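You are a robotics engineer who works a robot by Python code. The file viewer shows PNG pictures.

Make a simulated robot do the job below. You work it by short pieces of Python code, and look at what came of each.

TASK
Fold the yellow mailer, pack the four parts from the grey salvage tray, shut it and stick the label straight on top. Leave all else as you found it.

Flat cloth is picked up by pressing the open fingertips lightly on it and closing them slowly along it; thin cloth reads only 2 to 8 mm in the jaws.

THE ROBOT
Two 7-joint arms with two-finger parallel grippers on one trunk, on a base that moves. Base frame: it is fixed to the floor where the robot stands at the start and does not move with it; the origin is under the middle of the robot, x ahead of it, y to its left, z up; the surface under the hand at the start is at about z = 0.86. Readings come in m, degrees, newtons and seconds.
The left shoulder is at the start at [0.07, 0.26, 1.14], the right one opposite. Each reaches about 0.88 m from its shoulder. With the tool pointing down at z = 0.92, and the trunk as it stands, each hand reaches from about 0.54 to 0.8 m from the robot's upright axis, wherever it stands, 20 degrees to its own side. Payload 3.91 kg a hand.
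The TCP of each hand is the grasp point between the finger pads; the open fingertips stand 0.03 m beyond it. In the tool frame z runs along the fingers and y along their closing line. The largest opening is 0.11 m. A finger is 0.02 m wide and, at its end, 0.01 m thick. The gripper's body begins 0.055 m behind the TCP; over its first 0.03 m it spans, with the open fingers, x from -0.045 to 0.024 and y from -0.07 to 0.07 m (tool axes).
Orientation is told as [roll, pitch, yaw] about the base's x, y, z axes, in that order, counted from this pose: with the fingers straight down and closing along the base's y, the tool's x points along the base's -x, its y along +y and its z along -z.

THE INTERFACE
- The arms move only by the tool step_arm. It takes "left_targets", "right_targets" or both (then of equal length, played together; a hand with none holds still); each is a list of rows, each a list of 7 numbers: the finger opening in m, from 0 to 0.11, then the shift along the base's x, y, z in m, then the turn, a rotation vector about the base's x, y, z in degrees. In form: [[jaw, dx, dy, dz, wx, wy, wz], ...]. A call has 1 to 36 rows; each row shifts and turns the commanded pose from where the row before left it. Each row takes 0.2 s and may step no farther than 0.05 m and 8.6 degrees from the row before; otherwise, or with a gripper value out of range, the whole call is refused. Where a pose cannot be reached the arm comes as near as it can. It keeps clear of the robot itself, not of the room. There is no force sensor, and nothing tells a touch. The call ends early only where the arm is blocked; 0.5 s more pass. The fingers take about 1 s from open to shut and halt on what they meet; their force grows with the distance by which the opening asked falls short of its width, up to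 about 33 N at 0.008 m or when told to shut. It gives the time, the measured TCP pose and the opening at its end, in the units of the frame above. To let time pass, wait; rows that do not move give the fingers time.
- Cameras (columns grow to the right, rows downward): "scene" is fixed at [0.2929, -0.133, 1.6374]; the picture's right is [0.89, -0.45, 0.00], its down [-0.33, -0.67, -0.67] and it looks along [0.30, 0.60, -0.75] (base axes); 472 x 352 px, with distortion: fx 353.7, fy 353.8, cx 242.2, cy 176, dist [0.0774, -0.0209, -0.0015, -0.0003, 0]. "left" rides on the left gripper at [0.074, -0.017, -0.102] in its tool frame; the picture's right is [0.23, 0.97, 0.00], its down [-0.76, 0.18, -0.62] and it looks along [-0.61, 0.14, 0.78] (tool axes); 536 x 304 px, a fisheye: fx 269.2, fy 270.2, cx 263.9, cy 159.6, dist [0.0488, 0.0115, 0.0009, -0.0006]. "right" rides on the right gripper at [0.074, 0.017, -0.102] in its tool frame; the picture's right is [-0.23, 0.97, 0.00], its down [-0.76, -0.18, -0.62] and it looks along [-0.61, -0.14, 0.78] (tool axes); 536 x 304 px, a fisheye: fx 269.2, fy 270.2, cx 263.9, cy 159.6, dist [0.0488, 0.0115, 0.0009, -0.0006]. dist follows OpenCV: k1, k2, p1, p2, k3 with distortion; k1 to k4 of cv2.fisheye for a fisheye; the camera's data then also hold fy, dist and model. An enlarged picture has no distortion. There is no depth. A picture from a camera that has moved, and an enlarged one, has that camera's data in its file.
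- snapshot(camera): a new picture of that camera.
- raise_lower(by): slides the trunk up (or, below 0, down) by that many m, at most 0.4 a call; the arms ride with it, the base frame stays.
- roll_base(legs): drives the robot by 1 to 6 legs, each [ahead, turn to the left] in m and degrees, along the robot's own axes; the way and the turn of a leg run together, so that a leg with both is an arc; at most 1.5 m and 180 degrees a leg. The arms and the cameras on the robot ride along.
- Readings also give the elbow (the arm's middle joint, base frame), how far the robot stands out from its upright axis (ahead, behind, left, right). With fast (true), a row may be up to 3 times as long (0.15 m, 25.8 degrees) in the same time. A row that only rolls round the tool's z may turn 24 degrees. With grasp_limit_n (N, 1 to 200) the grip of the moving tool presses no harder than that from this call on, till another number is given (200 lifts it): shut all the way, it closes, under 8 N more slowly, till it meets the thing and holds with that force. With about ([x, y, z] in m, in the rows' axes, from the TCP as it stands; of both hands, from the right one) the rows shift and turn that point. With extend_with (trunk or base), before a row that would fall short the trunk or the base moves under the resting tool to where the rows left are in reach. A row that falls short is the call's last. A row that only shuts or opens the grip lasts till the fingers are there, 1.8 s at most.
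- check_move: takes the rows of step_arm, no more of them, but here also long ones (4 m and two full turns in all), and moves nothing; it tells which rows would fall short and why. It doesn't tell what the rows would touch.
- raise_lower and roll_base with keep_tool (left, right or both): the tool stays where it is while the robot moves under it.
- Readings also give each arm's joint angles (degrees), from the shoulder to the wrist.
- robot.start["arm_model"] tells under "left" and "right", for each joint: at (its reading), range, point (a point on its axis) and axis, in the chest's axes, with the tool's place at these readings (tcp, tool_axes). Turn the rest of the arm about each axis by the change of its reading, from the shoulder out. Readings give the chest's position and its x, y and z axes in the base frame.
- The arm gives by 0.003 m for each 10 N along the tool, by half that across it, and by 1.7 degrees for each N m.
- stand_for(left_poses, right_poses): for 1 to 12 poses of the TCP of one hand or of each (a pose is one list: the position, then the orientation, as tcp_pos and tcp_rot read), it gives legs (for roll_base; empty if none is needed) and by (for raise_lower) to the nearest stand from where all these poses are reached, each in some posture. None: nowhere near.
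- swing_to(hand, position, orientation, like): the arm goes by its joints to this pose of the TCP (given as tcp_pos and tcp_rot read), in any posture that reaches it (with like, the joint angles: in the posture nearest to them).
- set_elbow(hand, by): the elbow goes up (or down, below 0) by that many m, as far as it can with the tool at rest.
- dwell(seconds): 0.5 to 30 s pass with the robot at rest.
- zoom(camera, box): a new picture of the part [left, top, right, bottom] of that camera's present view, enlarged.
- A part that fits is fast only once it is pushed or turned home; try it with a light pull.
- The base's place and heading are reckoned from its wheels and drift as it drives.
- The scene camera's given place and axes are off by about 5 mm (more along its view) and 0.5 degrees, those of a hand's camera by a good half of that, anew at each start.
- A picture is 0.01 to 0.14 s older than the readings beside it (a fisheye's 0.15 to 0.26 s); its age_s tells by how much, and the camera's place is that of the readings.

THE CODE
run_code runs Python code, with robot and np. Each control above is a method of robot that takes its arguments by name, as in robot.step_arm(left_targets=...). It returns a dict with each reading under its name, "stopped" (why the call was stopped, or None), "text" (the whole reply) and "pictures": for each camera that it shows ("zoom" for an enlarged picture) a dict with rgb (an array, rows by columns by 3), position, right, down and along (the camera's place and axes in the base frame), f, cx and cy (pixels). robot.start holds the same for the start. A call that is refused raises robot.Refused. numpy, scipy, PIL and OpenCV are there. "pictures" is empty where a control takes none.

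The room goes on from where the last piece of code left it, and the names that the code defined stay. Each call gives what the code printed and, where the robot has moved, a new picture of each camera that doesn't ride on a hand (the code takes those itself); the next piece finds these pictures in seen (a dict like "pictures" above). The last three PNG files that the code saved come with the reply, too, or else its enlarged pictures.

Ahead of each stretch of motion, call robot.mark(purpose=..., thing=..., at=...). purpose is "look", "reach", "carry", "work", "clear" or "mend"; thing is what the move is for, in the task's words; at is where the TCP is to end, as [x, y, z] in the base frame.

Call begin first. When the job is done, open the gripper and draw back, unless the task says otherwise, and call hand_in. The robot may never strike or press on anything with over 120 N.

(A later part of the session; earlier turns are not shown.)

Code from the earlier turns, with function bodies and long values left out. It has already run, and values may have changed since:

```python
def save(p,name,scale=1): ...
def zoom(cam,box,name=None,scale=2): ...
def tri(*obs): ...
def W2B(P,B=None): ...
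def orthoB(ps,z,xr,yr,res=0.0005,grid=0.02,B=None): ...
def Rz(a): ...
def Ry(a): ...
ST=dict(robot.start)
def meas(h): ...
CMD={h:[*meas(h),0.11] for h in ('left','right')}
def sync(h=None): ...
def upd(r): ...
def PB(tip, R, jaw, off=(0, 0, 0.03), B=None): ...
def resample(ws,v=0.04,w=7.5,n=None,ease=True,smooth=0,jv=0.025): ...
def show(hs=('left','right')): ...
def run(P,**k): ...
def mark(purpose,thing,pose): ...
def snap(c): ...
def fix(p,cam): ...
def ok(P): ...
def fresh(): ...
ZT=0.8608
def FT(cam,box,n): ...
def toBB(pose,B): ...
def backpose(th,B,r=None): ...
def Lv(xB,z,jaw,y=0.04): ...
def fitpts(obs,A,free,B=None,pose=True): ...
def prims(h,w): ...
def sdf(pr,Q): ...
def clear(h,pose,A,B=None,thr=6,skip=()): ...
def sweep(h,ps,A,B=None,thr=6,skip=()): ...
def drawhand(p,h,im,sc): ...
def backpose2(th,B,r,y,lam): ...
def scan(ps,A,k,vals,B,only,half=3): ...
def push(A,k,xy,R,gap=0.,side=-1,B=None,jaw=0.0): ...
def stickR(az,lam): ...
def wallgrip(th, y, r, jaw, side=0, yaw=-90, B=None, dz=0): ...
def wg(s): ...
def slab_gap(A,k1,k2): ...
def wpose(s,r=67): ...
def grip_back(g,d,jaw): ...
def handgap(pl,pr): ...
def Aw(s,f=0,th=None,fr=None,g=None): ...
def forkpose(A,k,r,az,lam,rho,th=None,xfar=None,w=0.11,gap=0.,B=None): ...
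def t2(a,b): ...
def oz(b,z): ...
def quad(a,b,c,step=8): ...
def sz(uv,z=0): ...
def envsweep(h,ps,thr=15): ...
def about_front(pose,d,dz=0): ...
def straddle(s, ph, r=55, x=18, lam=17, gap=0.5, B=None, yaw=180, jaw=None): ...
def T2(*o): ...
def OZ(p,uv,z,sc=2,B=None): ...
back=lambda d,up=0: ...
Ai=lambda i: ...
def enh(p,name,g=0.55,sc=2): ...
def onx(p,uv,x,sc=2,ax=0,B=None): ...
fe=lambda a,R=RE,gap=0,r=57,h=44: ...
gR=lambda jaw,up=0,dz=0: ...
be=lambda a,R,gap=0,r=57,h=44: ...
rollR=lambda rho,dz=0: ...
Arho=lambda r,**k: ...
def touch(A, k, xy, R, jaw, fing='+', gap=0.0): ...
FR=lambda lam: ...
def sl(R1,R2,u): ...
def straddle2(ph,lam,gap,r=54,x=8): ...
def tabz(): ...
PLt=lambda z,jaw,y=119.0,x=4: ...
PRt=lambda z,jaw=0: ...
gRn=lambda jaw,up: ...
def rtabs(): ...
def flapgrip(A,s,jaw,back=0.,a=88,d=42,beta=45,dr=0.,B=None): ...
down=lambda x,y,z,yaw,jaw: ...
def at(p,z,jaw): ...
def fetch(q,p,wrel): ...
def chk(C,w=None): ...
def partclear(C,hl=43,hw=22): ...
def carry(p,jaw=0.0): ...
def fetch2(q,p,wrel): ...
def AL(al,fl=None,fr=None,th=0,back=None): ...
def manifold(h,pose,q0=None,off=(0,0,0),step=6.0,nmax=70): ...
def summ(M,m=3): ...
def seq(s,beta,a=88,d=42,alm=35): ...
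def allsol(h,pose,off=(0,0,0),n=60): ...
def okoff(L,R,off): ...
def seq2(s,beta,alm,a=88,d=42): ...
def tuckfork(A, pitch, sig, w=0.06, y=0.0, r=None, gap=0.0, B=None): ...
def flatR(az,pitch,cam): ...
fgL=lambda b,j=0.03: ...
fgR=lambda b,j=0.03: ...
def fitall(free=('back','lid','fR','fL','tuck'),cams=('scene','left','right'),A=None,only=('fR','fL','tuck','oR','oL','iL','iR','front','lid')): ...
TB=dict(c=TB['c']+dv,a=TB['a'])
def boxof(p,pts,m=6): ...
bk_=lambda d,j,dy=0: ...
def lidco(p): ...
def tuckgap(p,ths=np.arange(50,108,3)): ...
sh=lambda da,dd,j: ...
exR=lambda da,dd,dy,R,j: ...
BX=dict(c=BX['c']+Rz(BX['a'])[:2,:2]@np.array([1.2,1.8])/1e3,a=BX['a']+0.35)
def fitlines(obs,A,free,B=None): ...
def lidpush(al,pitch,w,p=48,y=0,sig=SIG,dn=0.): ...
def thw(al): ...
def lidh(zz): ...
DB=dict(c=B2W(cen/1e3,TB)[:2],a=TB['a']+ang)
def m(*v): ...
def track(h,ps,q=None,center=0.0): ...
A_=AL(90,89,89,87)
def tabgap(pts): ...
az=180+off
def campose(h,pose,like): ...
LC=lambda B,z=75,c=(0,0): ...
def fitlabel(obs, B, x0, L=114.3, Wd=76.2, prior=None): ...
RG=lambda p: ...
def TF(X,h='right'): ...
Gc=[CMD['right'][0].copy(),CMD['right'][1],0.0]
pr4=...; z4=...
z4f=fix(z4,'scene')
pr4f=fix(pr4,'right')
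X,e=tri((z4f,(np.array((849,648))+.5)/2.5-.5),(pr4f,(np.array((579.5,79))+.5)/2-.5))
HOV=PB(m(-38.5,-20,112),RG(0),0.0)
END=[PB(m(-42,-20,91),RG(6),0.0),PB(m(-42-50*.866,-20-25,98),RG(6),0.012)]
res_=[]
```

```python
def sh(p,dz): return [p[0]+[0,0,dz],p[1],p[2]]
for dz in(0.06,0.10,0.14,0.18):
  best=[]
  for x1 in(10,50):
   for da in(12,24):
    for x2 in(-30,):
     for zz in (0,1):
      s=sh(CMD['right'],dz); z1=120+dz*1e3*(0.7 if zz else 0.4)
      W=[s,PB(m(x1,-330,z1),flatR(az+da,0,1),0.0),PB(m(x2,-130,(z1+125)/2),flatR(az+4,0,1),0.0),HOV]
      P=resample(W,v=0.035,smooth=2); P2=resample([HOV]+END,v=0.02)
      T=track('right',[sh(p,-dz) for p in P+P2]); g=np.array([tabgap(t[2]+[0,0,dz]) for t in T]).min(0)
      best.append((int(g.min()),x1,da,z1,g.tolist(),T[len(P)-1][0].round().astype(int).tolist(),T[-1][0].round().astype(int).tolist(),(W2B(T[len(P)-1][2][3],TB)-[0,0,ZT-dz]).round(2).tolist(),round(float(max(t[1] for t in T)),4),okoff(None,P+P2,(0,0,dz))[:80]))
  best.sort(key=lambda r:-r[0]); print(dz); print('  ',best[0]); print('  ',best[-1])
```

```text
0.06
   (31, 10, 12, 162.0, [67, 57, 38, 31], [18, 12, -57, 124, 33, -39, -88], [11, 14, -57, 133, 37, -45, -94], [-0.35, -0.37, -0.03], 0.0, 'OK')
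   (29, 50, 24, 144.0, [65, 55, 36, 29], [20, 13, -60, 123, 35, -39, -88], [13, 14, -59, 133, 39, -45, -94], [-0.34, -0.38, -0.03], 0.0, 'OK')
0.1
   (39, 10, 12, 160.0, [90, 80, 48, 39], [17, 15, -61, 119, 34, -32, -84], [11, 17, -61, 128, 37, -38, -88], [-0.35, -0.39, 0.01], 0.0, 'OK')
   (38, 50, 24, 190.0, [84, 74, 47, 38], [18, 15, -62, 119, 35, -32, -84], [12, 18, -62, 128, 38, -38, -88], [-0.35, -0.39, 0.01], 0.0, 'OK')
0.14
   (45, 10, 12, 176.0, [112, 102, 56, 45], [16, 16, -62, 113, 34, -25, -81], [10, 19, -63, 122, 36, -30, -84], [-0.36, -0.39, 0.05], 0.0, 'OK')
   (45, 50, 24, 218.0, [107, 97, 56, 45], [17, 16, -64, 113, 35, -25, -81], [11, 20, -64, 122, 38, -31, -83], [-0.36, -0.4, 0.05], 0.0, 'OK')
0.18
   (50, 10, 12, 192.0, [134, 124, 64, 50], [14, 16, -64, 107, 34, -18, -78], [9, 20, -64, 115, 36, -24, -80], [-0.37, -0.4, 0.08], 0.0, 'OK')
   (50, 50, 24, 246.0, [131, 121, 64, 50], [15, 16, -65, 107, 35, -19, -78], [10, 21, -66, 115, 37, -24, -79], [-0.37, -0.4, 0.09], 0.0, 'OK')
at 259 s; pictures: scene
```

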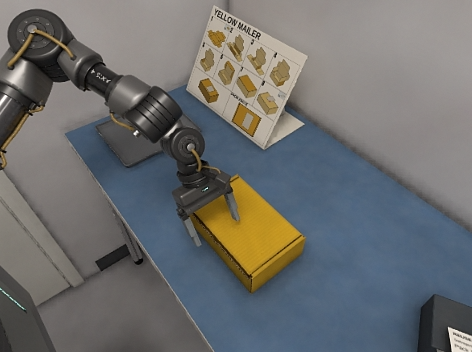

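```python
dz=0.09
for lam in (0,8,15):
    RL=stickR(90,lam)
    S=[sh(CMD['left'],dz),PB(m(47,-22,140),RL,0.0),PB(m(47,-22,76),RL,0.0),PB(m(0,-22,73),Ry(-2)@RL,0.094),PB(m(0,20,160),RL,0.094)]
    P=resample(S); T=track('left',[sh(p,-dz) for p in P])
    print(lam,okoff(S[1:],None,(0,0,dz)),T[0][0].round(),T[-4][0].round(),max(t[1] for t in T).round(4),W2B(T[-4][2][3],TB).round(2),handgap(S[2],END[0]),handgap(S[3],END[1]))
print((Ry(-2)@np.array([1,0,0])).round(3))
```

```text
0 OK [ 120.   19. -118.  104.  -39.   25.  -87.] [ 113.   -8. -131.   78.  -50.   28.  -93.] 0.0 [-0.14  0.14  1.24] (62, 'body', 'tip-') (25, 'fin+', 'tip-')
8 OK [ 120.   20. -118.  105.  -39.   24.  -87.] [ 111.   -1. -129.   83.  -45.   24.  -93.] 0.0 [-0.14  0.18  1.24] (63, 'body', 'tip-') (29, 'fin+', 'tip+')
15 OK [ 120.   21. -118.  105.  -38.   24.  -88.] [ 110.    5. -127.   86.  -40.   22.  -94.] 0.0 [-0.13  0.22  1.23] (62, 'body', 'tip-') (31, 'fin+', 'tip+')
[0.999 0.    0.035]
at 259 s; pictures: scene
```

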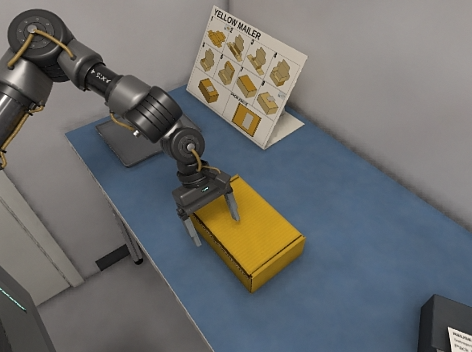

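```python
HOV=PB(m(-38.5,-20,114),RG(0),0.0)
RL=Ry(-2)@stickR(90,0)
LW=PB(m(46,-20,140),RL,0.0)
mark('carry','label',HOV)
c0=np.array(ST['chest position'])
r=upd(robot.raise_lower(by=dz)); print(r.get('stopped'),np.array(ST['chest position'])-c0)
fresh(); sync()
W=[CMD['right'],PB(m(15,-330,175),flatR(az+15,0,1),0.0),PB(m(-30,-130,140),flatR(az+3,0,1),0.0),HOV]
PR_=resample(W,v=0.035,smooth=2)
PL_=resample([CMD['left'],PB(m(10,-8,175),sl(Rz(-BX['a'])@CMD['left'][1],RL,0.65),0.03),LW],n=len(PR_),smooth=2)
T=track('right',PR_); print(len(PR_),np.array([tabgap(t[2]) for t in T]).min(0),min(handgap(a_,b_)[0] for a_,b_ in zip(PL_,PR_)))
sweep('right',PR_,A_,thr=15); sweep('left',PL_,A_,thr=15)
if not r.get('stopped') and ok({'left':PL_,'right':PR_}):
    run({'left':PL_,'right':PR_}); fresh()
    pl5=snap('left'); save(pl5,'l.png',2); pr5=snap('right'); save(pr5,'r.png',2)
    zs5=zoom('scene',[190,175,310,285],'z1.png',3)
```

```text
None [ 0.0028 -0.0004  0.0877]
16 [73 63 45 37] 67
   13 {'body/front': 13, 'body/feR': 13}
   14 {'body/front': 10}
   15 {'body/front': 12}
l tipB [ 44.7 -23.8 140.8] zB [ 0.03 -0.01 -1.  ] err [-1.2 -3.6  0.8] 0.3 jaw 0.0001 q [115, -10, -131, 63, -57, 41, -105] el [-0.17  0.13  1.35]
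r tipB [-39.8 -20.9 116.2] zB [ 0.86  0.5  -0.  ] err [-1.3 -1.   2.3] 0.3 jaw 0.0003 q [20, 16, -64, 121, 38, -36, -85] el [-0.35 -0.38  0.87]
at 265 s; pictures: scene, l.png, r.png, z1.png
```

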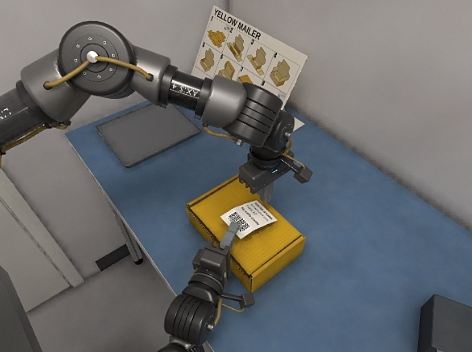

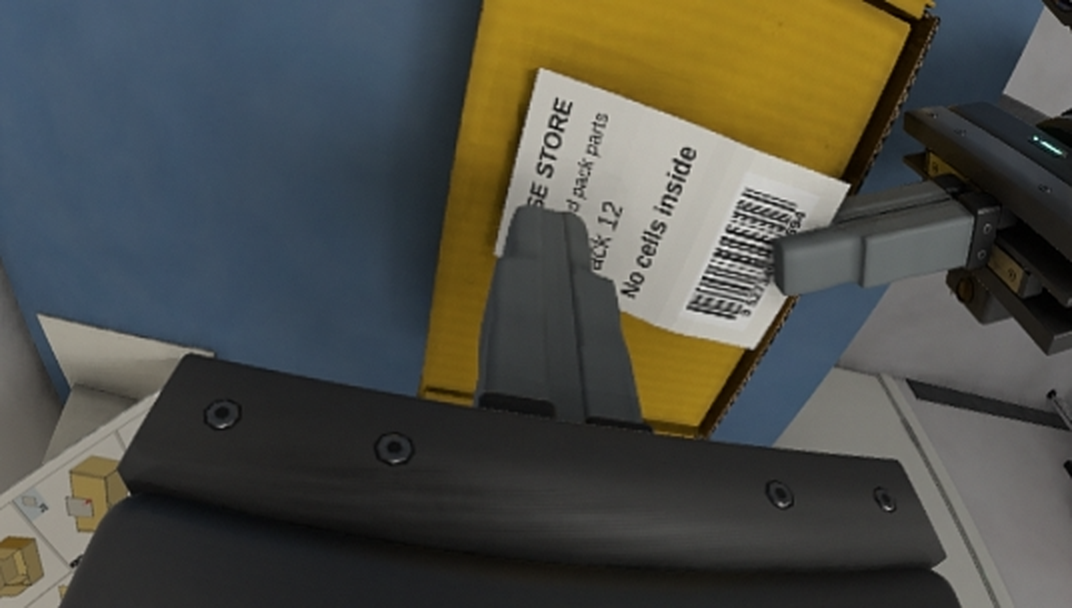

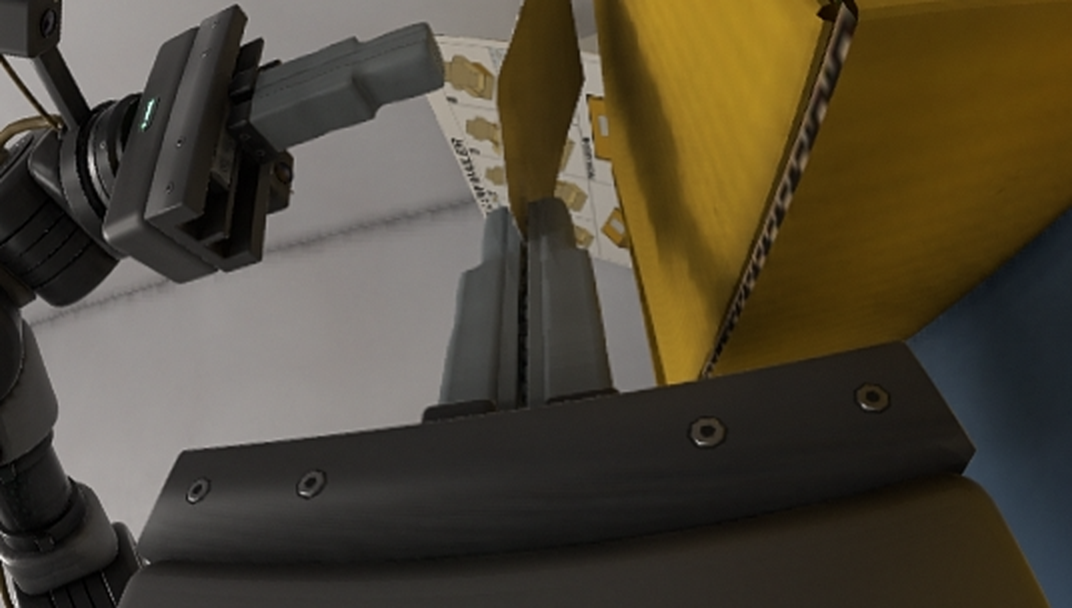

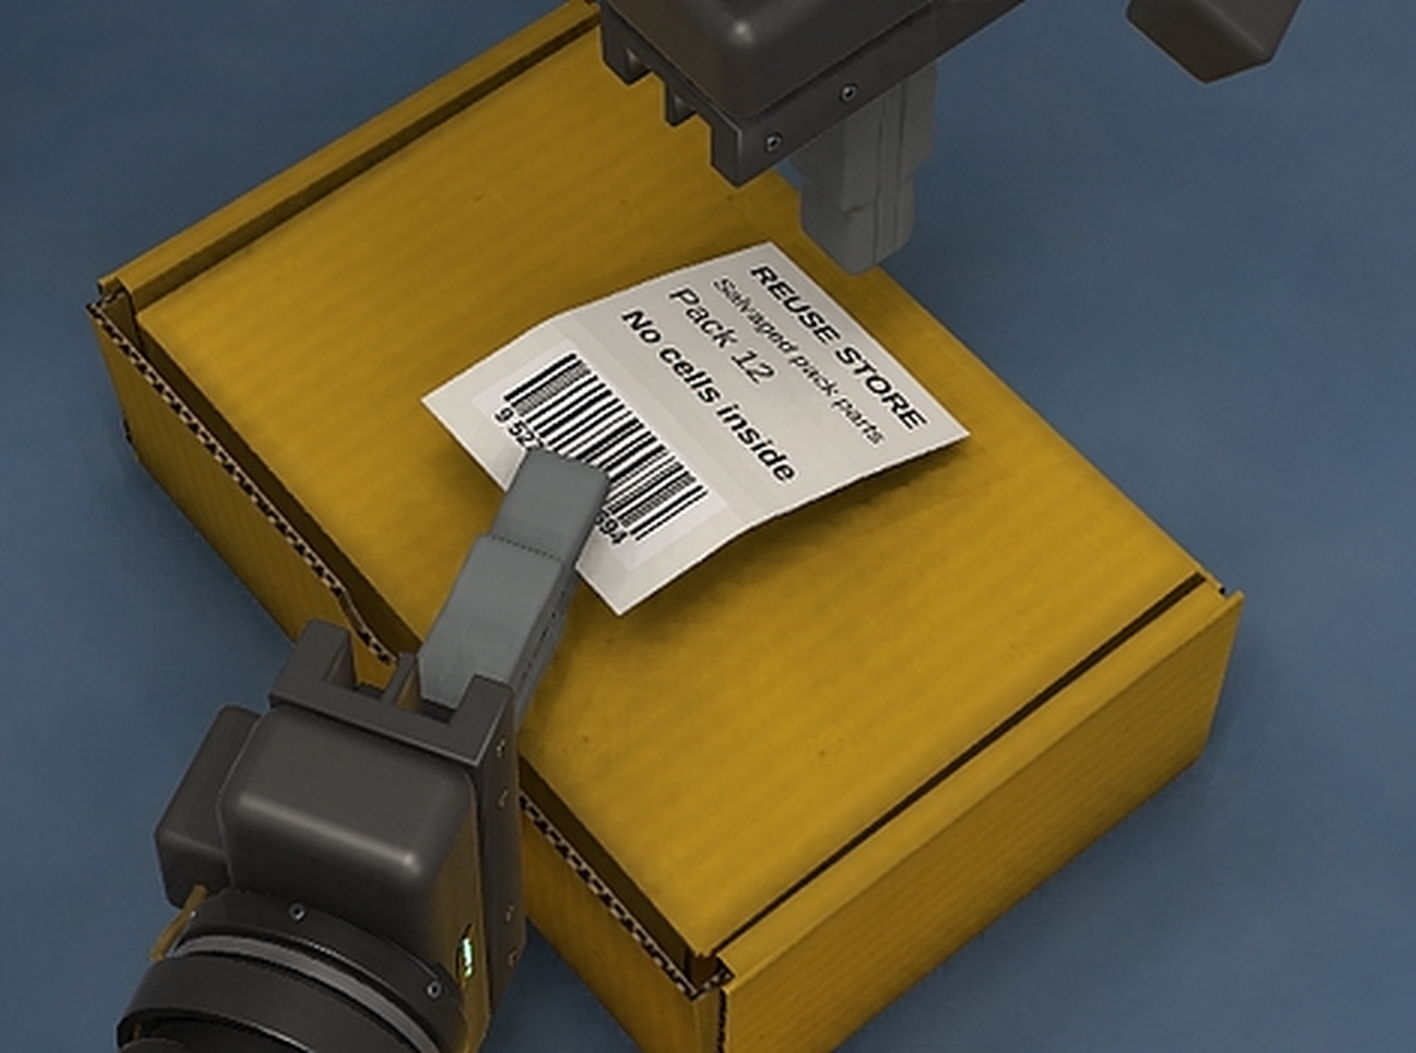

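```python
zs5f=fix(zs5,'scene'); pl5f=fix(pl5,'left'); pr5f=fix(pr5,'right')
def T2(*o):
    X,e=tri(*[(p,(np.array(uv)+.5)/sc-.5) for p,sc,uv in o]); return ((W2B(X,BX)-[0,0,ZT])*1e3).round(1),e
for k,s_,l_ in(('fl',(771,242),(495,256)),('fr',(970,434),(539,68)),('nr',(620,615),(850,185)),('nl',(421,401),(753,349))):
    print(k,T2((zs5f,3,s_),(pl5f,2,l_)))
print('fl R',T2((zs5f,3,(771,242)),(pr5f,2,(584,77))))
for k,uv,z in(('wall FL',(100,280),80),('wall BR',(1243,594),80),('wall FR',(726,992),80),('lid FL',(138,325),75.5),('lid FR',(700,955),75.5),('lid BR',(1200,572),78.5),('hinge',(900,291),78.5),('hinge',(1100,480),78.5)):
    print(k,OZ(zs5f,uv,z,3))
o1=orthoB(zs5f,ZT+0.0775,(-0.1,0.1),(-0.14,0.14),0.00025,0.02); save(o1,'o1.png')
tl=FT('left',[190,0,490,240],(3,2))
o2=orthoB(tl,ZT+0.0775,(-0.1,0.1),(-0.14,0.14),0.00025,0.02); save(o2,'o2.png')
```

```text
fl (array([55.3, 19.7, 90.6]), [0.0009, 0.0009])
fr (array([ 55.6, -55.8,  89. ]), [0.0005, 0.0005])
nr (array([-53.9, -55.5, 116.5]), [0.0008, 0.0008])
nl (array([-53.5,  20.9, 115. ]), [0.001, 0.001])
fl R (array([55.4, 18.9, 90. ]), [0.0002, 0.0002])
wall FL [-82.7 122.5  80. ]
wall BR [  80.5 -126.9   80. ]
wall FR [ -81.1 -128.1   80. ]
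lid FL [-81.5 107.5  75.5]
lid FR [ -78.6 -116.2   75.5]
lid BR [  77.6 -115.5   78.5]
hinge [77.1 -7.2 78.5]
hinge [ 77.1 -81.4  78.5]
at 265 s; pictures: o1.png, o2.png
```

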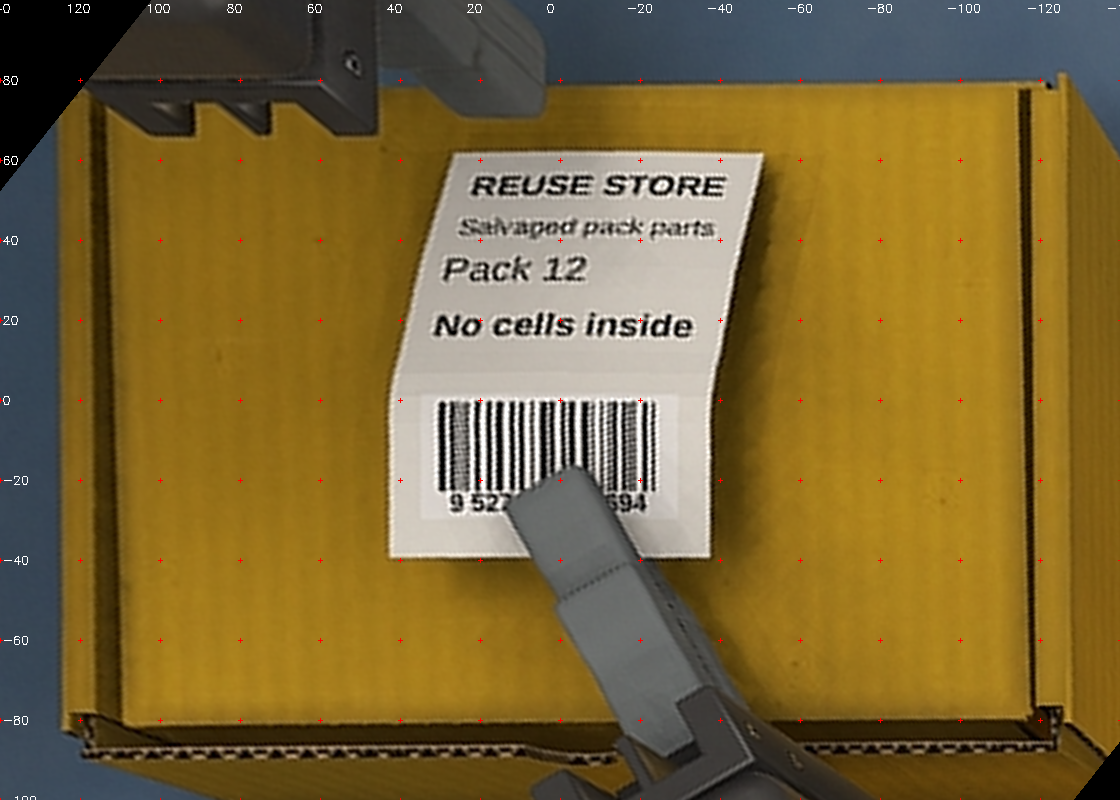

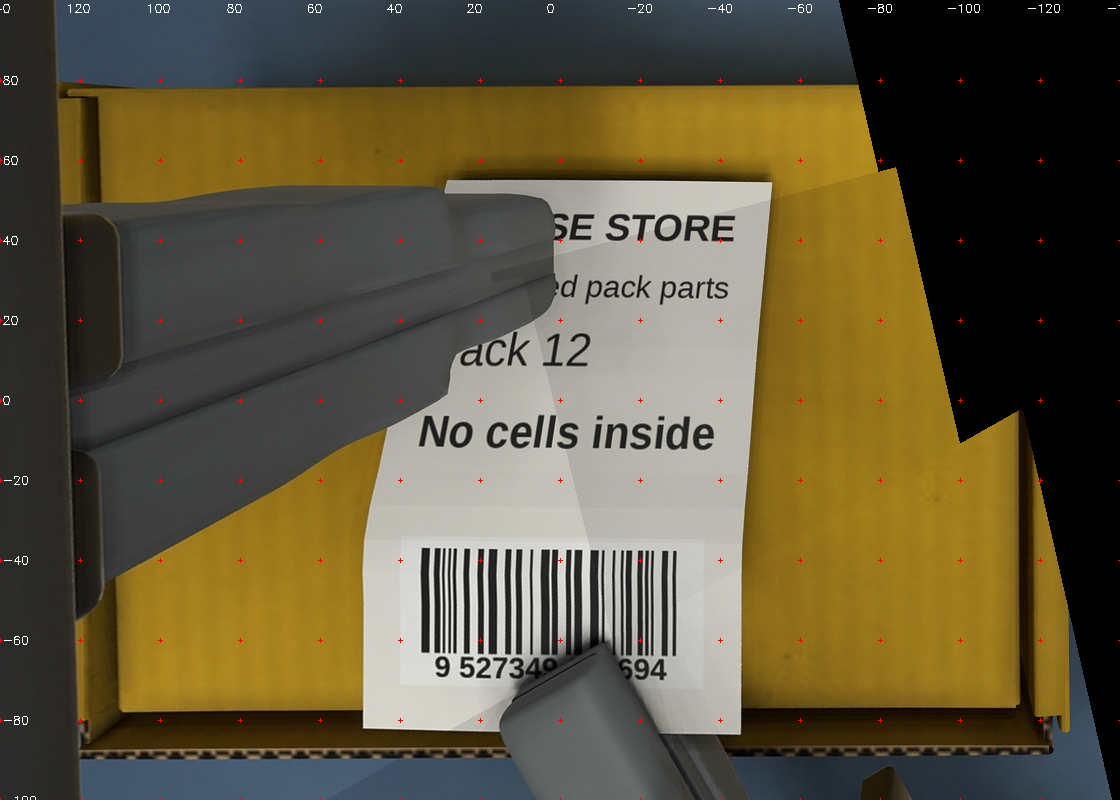

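```python
t0,R0=toBB(CMD['right'],BX); t0=t0*1e3
Rr=lambda p: Rz(0.5)@RG(p)
R1=PB(m(*(t0+[1.2,-3.9,-9])),Rr(0),0.0)
R2=PB(m(*(t0+[0.8,-3.9,-13])),Rr(1),0.0)
R3=PB(m(*(t0+[-1.4,-3.9,-23.5])),Rr(8),0.0)
PR_=resample([CMD['right'],R1,R2,R3],v=0.006,w=2.5,n=7)
LP=PB(m(46.5,-20,76.3),RL,0.0)
PL_=resample([CMD['left'],PB(m(46.5,-20,96),RL,0.0)],n=7)+[PB(m(46.5,-20,z),RL,0.0) for z in(87,81,78,76.3)]
PR_+= [PR_[-1]]*4
sweep('right',PR_,A_,thr=8); print(min(handgap(a_,b_)[0] for a_,b_ in zip(PL_,PR_)),np.array([tabgap(t[2]) for t in track('right',PR_)]).min(0))
if ok({'left':PL_,'right':PR_}):
    mark('work','label',R3)
    run({'left':PL_,'right':PR_}); fresh()
    pl6=snap('left'); save(pl6,'l.png',2); pr6=snap('right'); save(pr6,'r.png',2)
    zs6=zoom('scene',[190,175,310,285],'z1.png',3)
```

```text
3 {'fin+/lid': 7, 'fin+/tuck': 7}
   4 {'fin+/front': 7, 'tip+/lid': 6, 'fin+/lid': 4, 'fin+/tuck': 6}
   5 {'fin+/front': 5, 'tip+/lid': 3, 'fin+/lid': 1, 'fin+/tuck': 4}
   6 {'fin+/front': 4, 'tip+/lid': 2, 'fin+/lid': 0, 'fin+/tuck': 3}
   7 {'fin+/front': 4, 'tip+/lid': 2, 'fin+/lid': 0, 'fin+/tuck': 3}
   8 {'fin+/front': 4, 'tip+/lid': 2, 'fin+/lid': 0, 'fin+/tuck': 3}
   9 {'fin+/front': 4, 'tip+/lid': 2, 'fin+/lid': 0, 'fin+/tuck': 3}
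   10 {'fin+/front': 4, 'tip+/lid': 2, 'fin+/lid': 0, 'fin+/tuck': 3}
58 [75 65 39 30]
l tipB [ 45.7 -20.6  79.5] zB [ 0.03 -0.01 -1.  ] err [-0.7 -0.4  3.2] 0.3 jaw 0.0001 q [107, -9, -127, 61, -61, 32, -108] el [-0.15  0.14  1.3 ]
r tipB [-39.8 -24.1  93.3] zB [ 0.86  0.51 -0.12] err [ 0.  -0.1  2.7] 0.4 jaw 0.0003 q [21, 16, -63, 122, 35, -42, -79] el [-0.35 -0.38  0.86]
at 267 s; pictures: scene, l.png, r.png, z1.png
```

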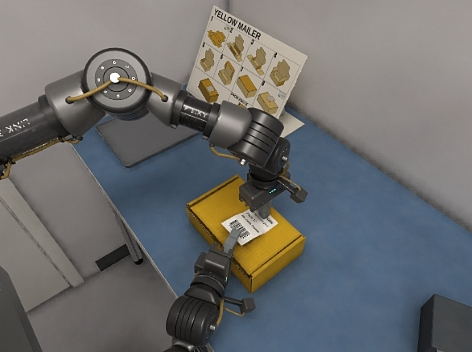

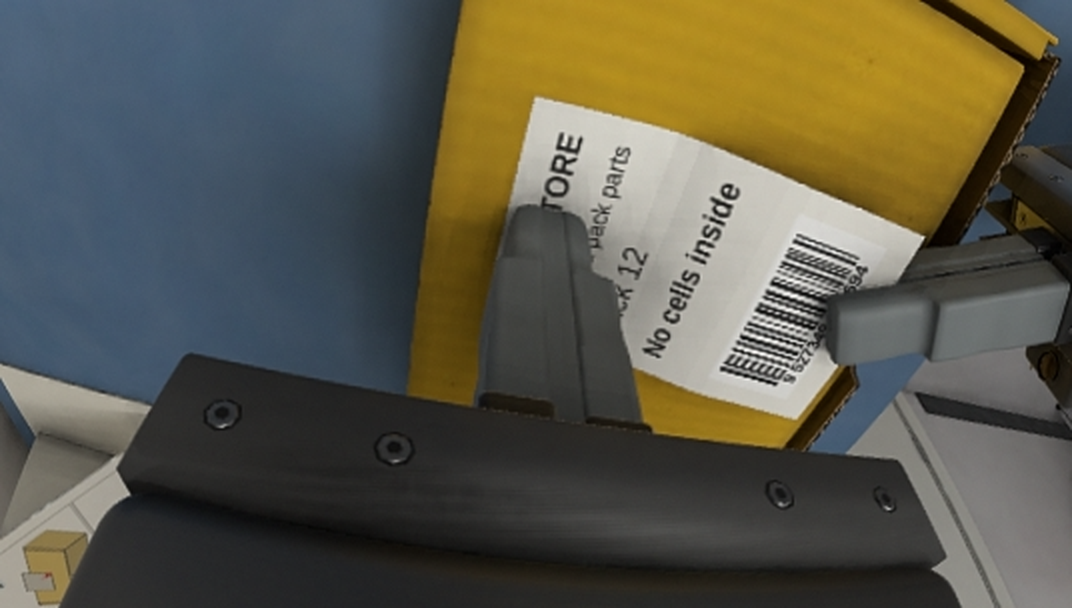

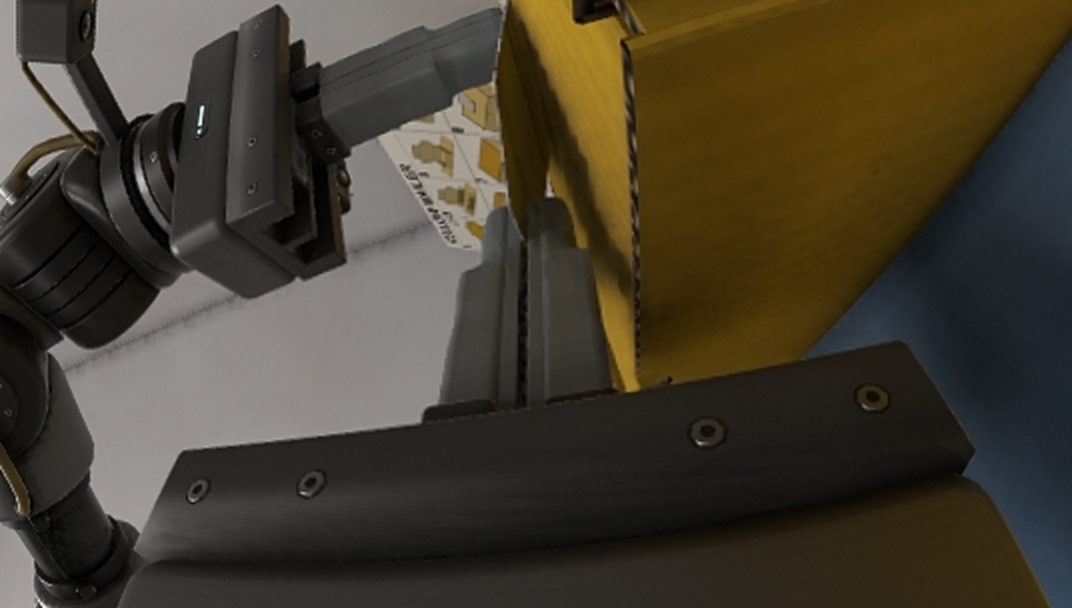

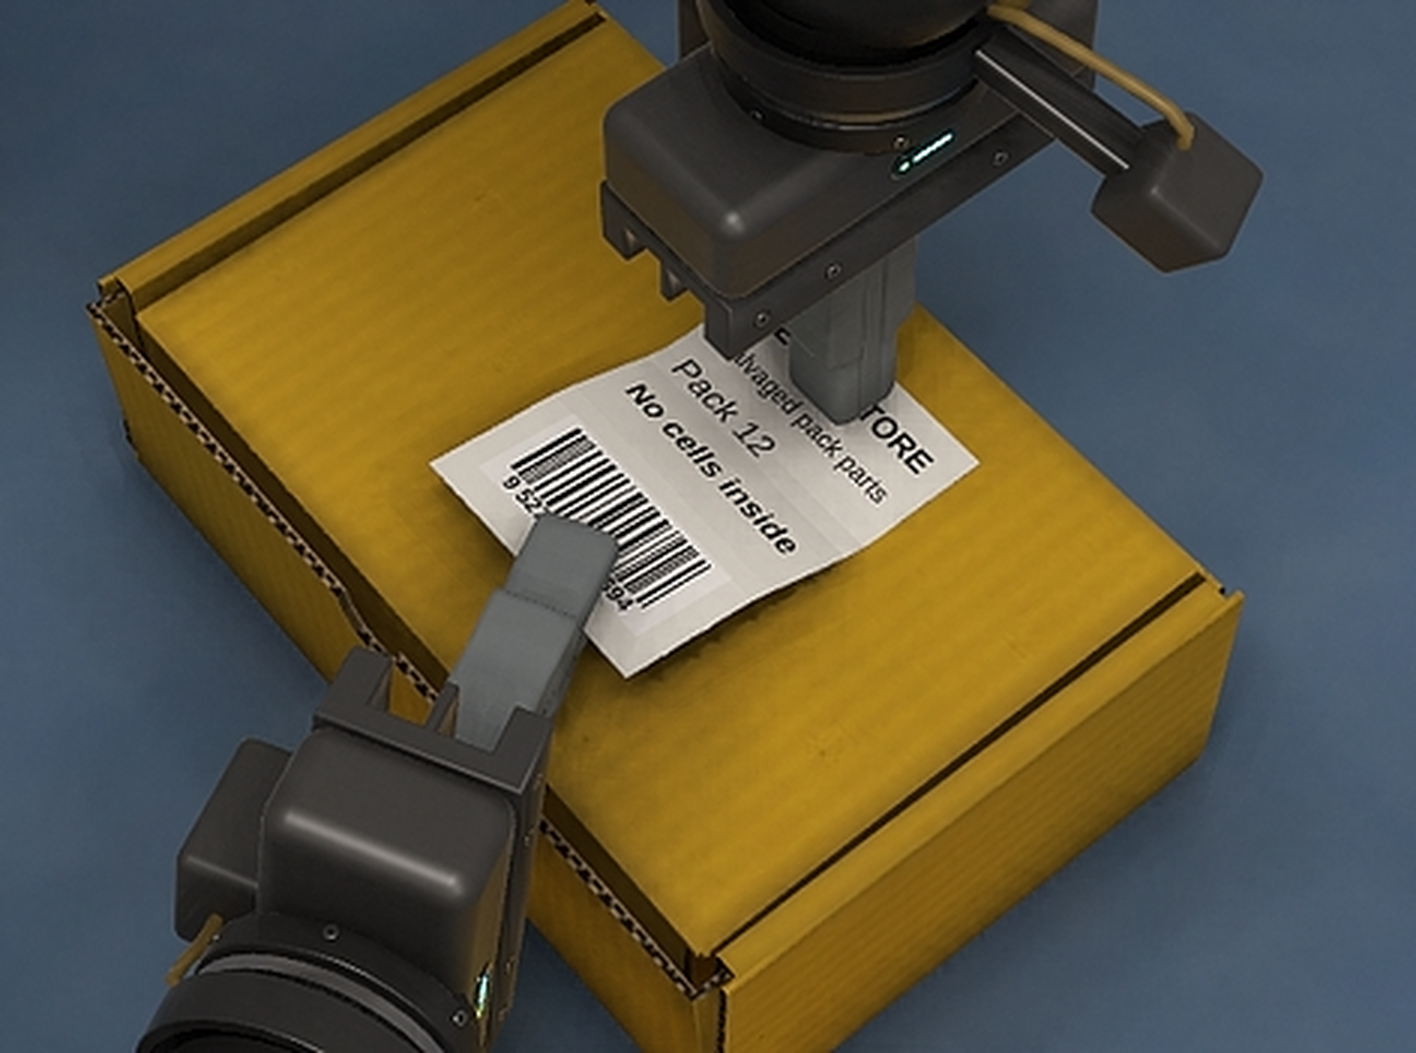

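```python
show()
zs6f=fix(zs6,'scene'); pl6f=fix(pl6,'left')
for k,s_,l_ in(('fr',(980,462),(534,96)),('nr',(627,679),(924,237)),('nl',(429,463),(796,418)),('lidFR',(700,955),(1023,67))):
    print(k,T2((zs6f,3,s_),(pl6f,2,l_)))
tl=FT('left',[190,0,536,240],(3,2))
o2=orthoB(tl,ZT+0.0785,(-0.1,0.1),(-0.14,0.14),0.00025,0.02); save(o2,'o2.png')
zr6=zoom('right',[225,60,335,200],'z1.png',2)
zr7=zoom('right',[200,0,300,70],'z2.png',2)
```

```text
l tipB [ 45.4 -19.7  79.3] zB [ 0.03 -0.   -1.  ] err [-1.1  0.4  3. ] 0.2 jaw 0.0001 q [107, -9, -127, 61, -61, 32, -108] el [-0.15  0.14  1.3 ]
r tipB [-40.5 -22.8  92.4] zB [ 0.86  0.5  -0.11] err [-0.7  1.2  1.7] 0.6 jaw 0.0003 q [21, 16, -63, 122, 35, -42, -79] el [-0.35 -0.38  0.86]
fr (array([ 57.2, -59. ,  79.1]), [0.0003, 0.0003])
nr (array([-55. , -59.6,  95.2]), [0.0008, 0.0008])
nl (array([-55.1,  16.5,  94.4]), [0.0002, 0.0002])
lidFR (array([ -78.3, -115.5,   74.3]), [0.0003, 0.0003])
at 267 s; pictures: o2.png, z1.png, z2.png
```

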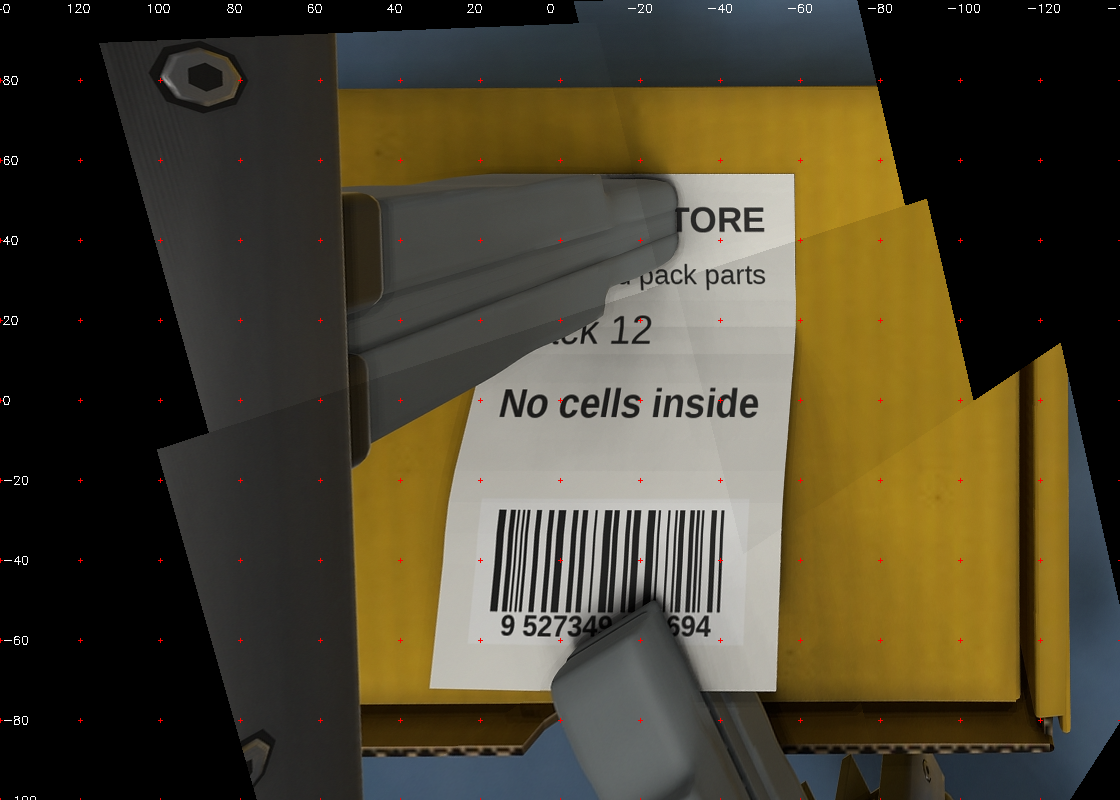

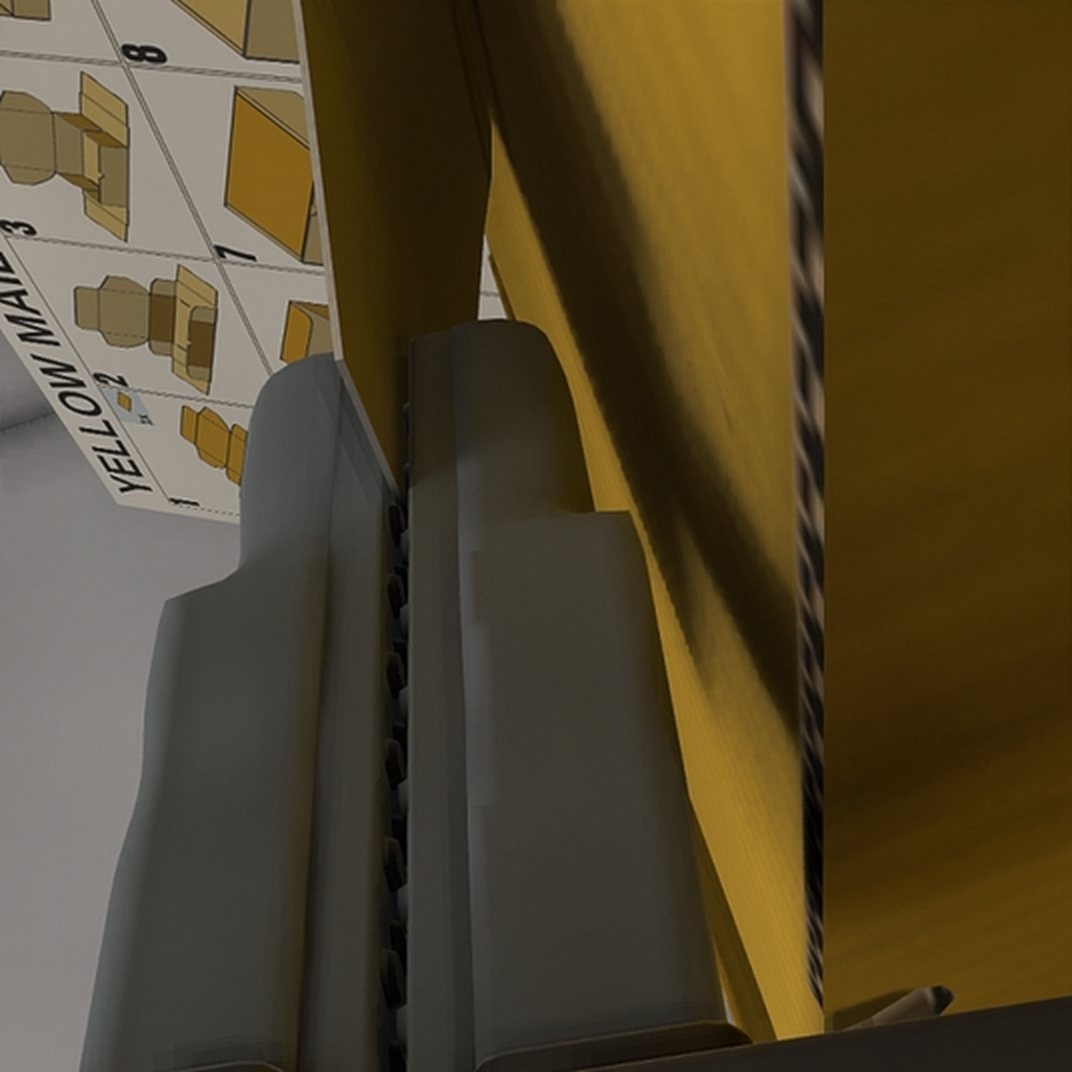

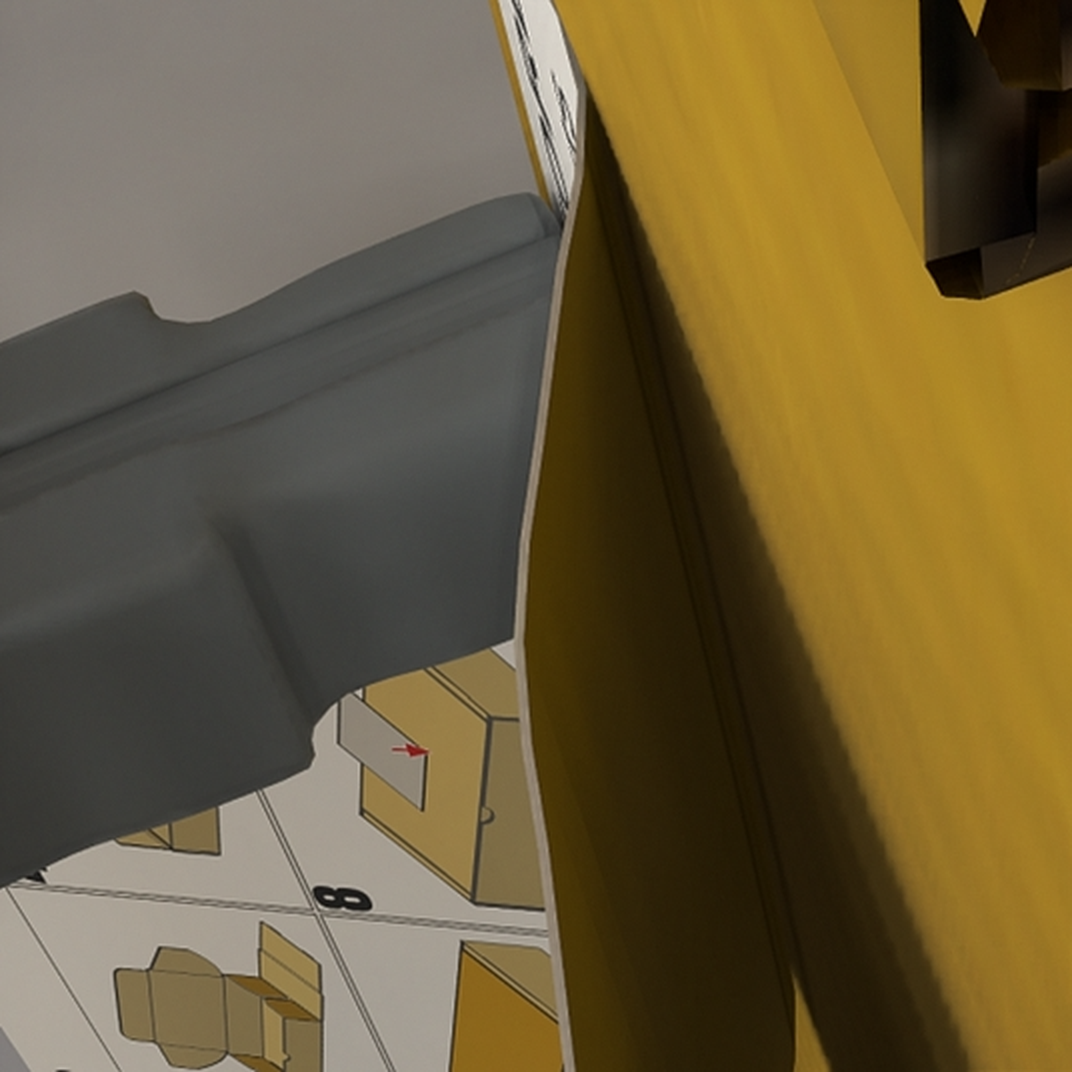

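```python
t1,R1_=toBB(CMD['right'],BX); t1=t1*1e3; u=R1_[:,2]
Wd=[PB(m(*(t1+[0,0,4.5])),R1_,0.008)]
Wd+=[PB(m(*(t1+[0,0,zz]-u*d)),R1_,j) for d,zz,j in((6,5,0.009),(18,5.5,0.010),(34,8,0.014))]
Wd+=[PB(m(*(t1+[0,-14,20]-u*48)),R1_,0.03)]
sweep('right',Wd,A_,thr=4); print(np.array([tabgap(t[2]) for t in track('right',Wd)]).min(0))
if ok({'right':Wd}):
    mark('clear','label',Wd[-1])
    run({'right':Wd}); fresh(); show(('left',))
    pl7=snap('left'); save(pl7,'l.png',2); pr7=snap('right'); save(pr7,'r.png',2)
    zs7=zoom('scene',[190,175,310,285],'z1.png',3)
```

```text
0 {'tip+/lid': 2, 'fin+/lid': 1, 'fin+/tuck': 3}
   1 {'tip+/lid': 3, 'fin+/lid': 2, 'fin+/tuck': 3}
   2 {'fin+/lid': 3, 'fin+/tuck': 3}
[74 64 47 39]
r tipB [-81.7 -62.5 119.8] zB [ 0.85  0.51 -0.12] err [-0.8 -0.2  3.5] 0.4 jaw 0.0306 q [16, 20, -62, 134, 40, -47, -88] el [-0.38 -0.41  0.86]
l tipB [ 45.1 -19.9  79.3] zB [ 0.03 -0.   -1.  ] err [-1.4  0.2  3. ] 0.2 jaw 0.0001 q [107, -9, -127, 61, -61, 32, -108] el [-0.15  0.14  1.3 ]
at 269 s; pictures: scene, l.png, r.png, z1.png
```

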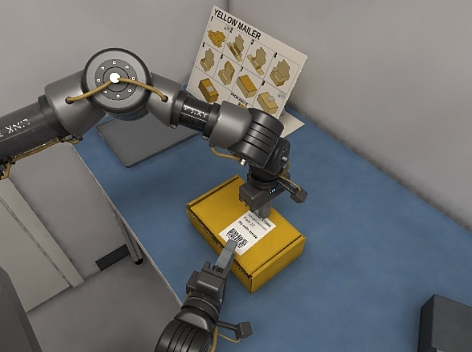

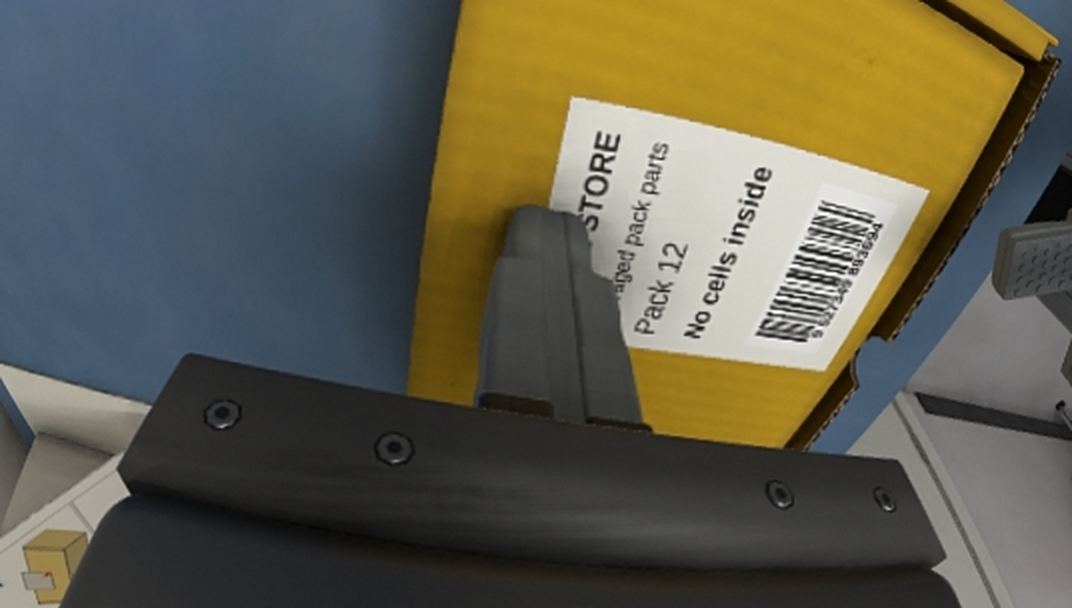

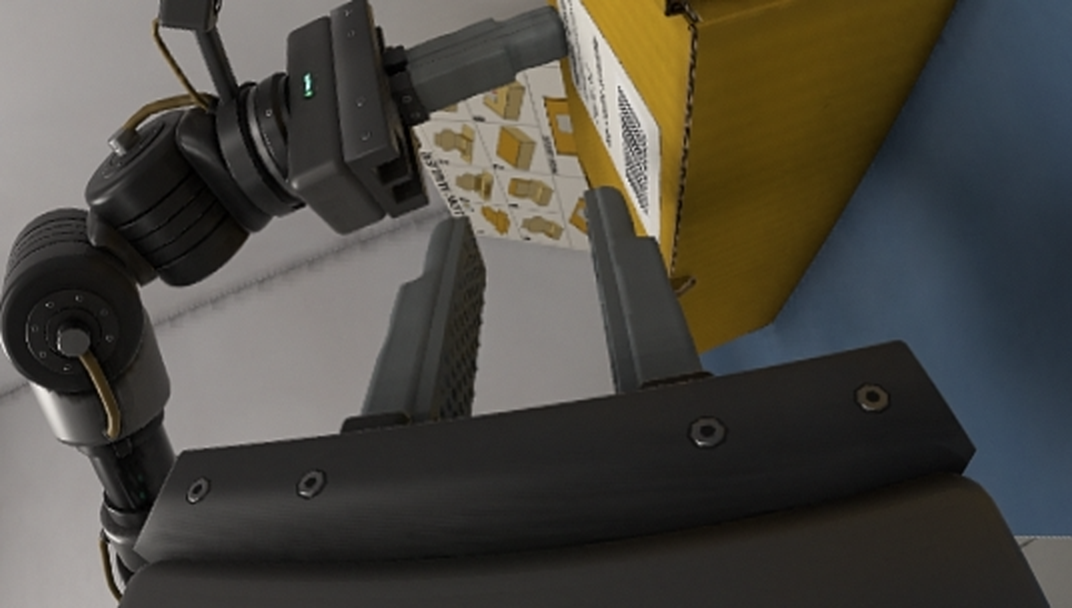

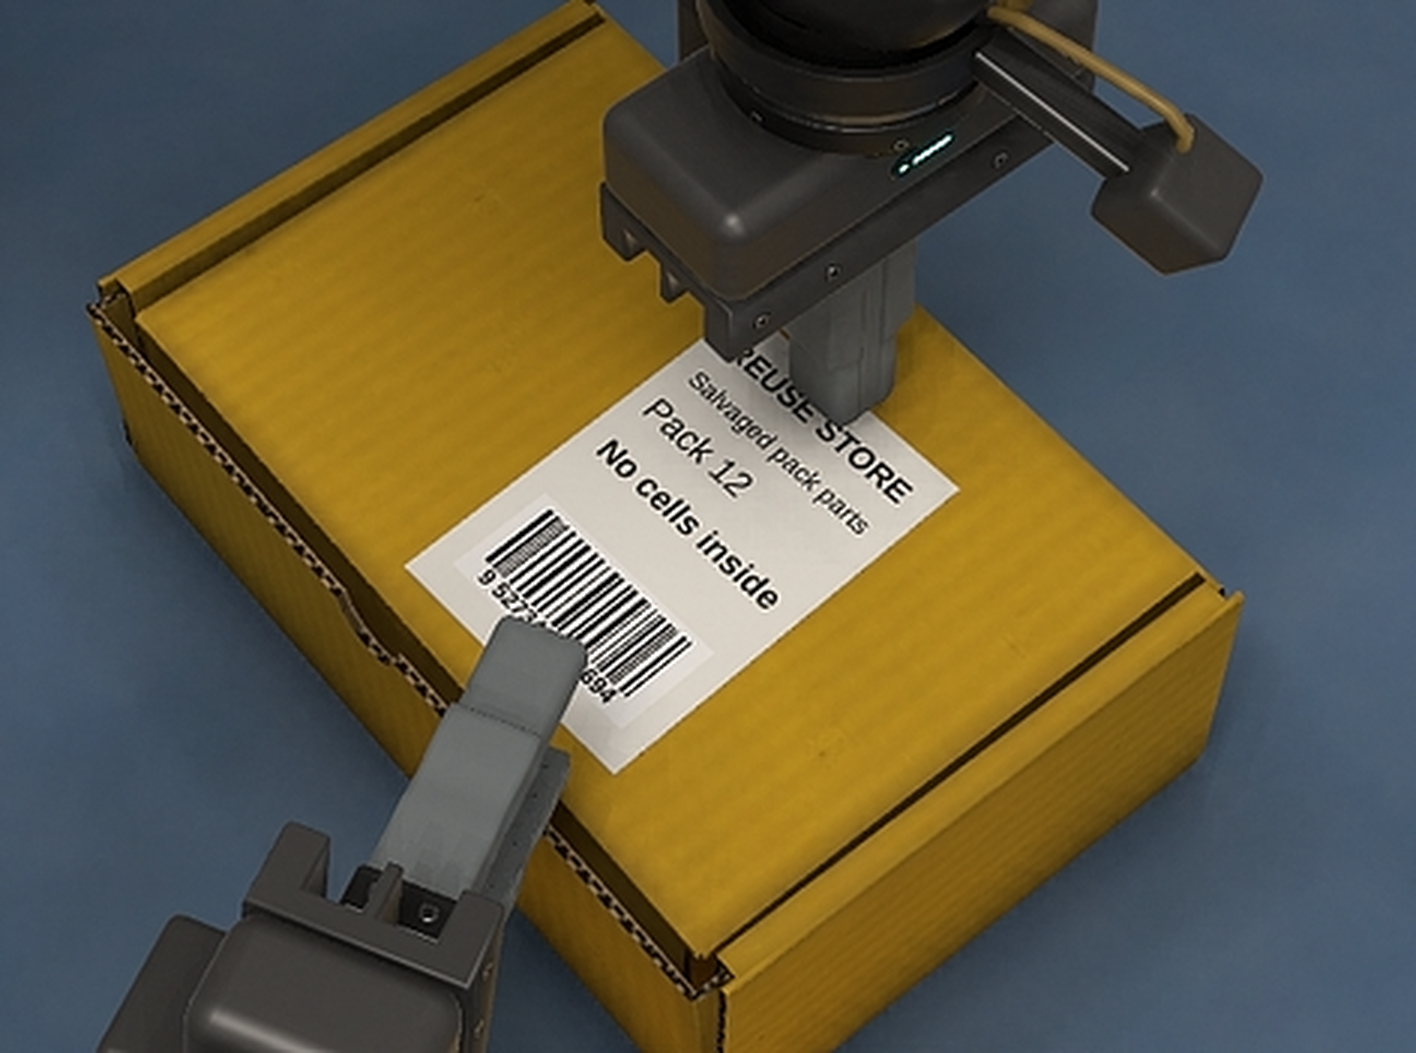

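```python
zs7f=fix(zs7,'scene'); pl7f=fix(pl7,'left')
for k,s_,l_ in(('fr',(960,488),(571,97)),('nr',(614,773),(929,190)),('nl',(405,565),(825,371)),('lidFR',(700,955),(1023,67))):
    print(k,T2((zs7f,3,s_),(pl7f,2,l_)))
zr8=zoom('right',[255,0,305,40],'z1.png',2)
zl8=zoom('left',[240,85,310,140],'z2.png',2)
zs8=zoom('scene',[252,205,274,225],'z3.png',2)
```

```text
fr (array([ 48.1, -61.5,  79.2]), [0.0005, 0.0005])
nr (array([-65.8, -68.7,  76.2]), [0.0004, 0.0004])
nl (array([-70.4,   6.8,  76.4]), [0.0005, 0.0005])
lidFR (array([ -78.3, -115.6,   74.6]), [0.0002, 0.0002])
at 269 s; pictures: z1.png, z2.png, z3.png
```

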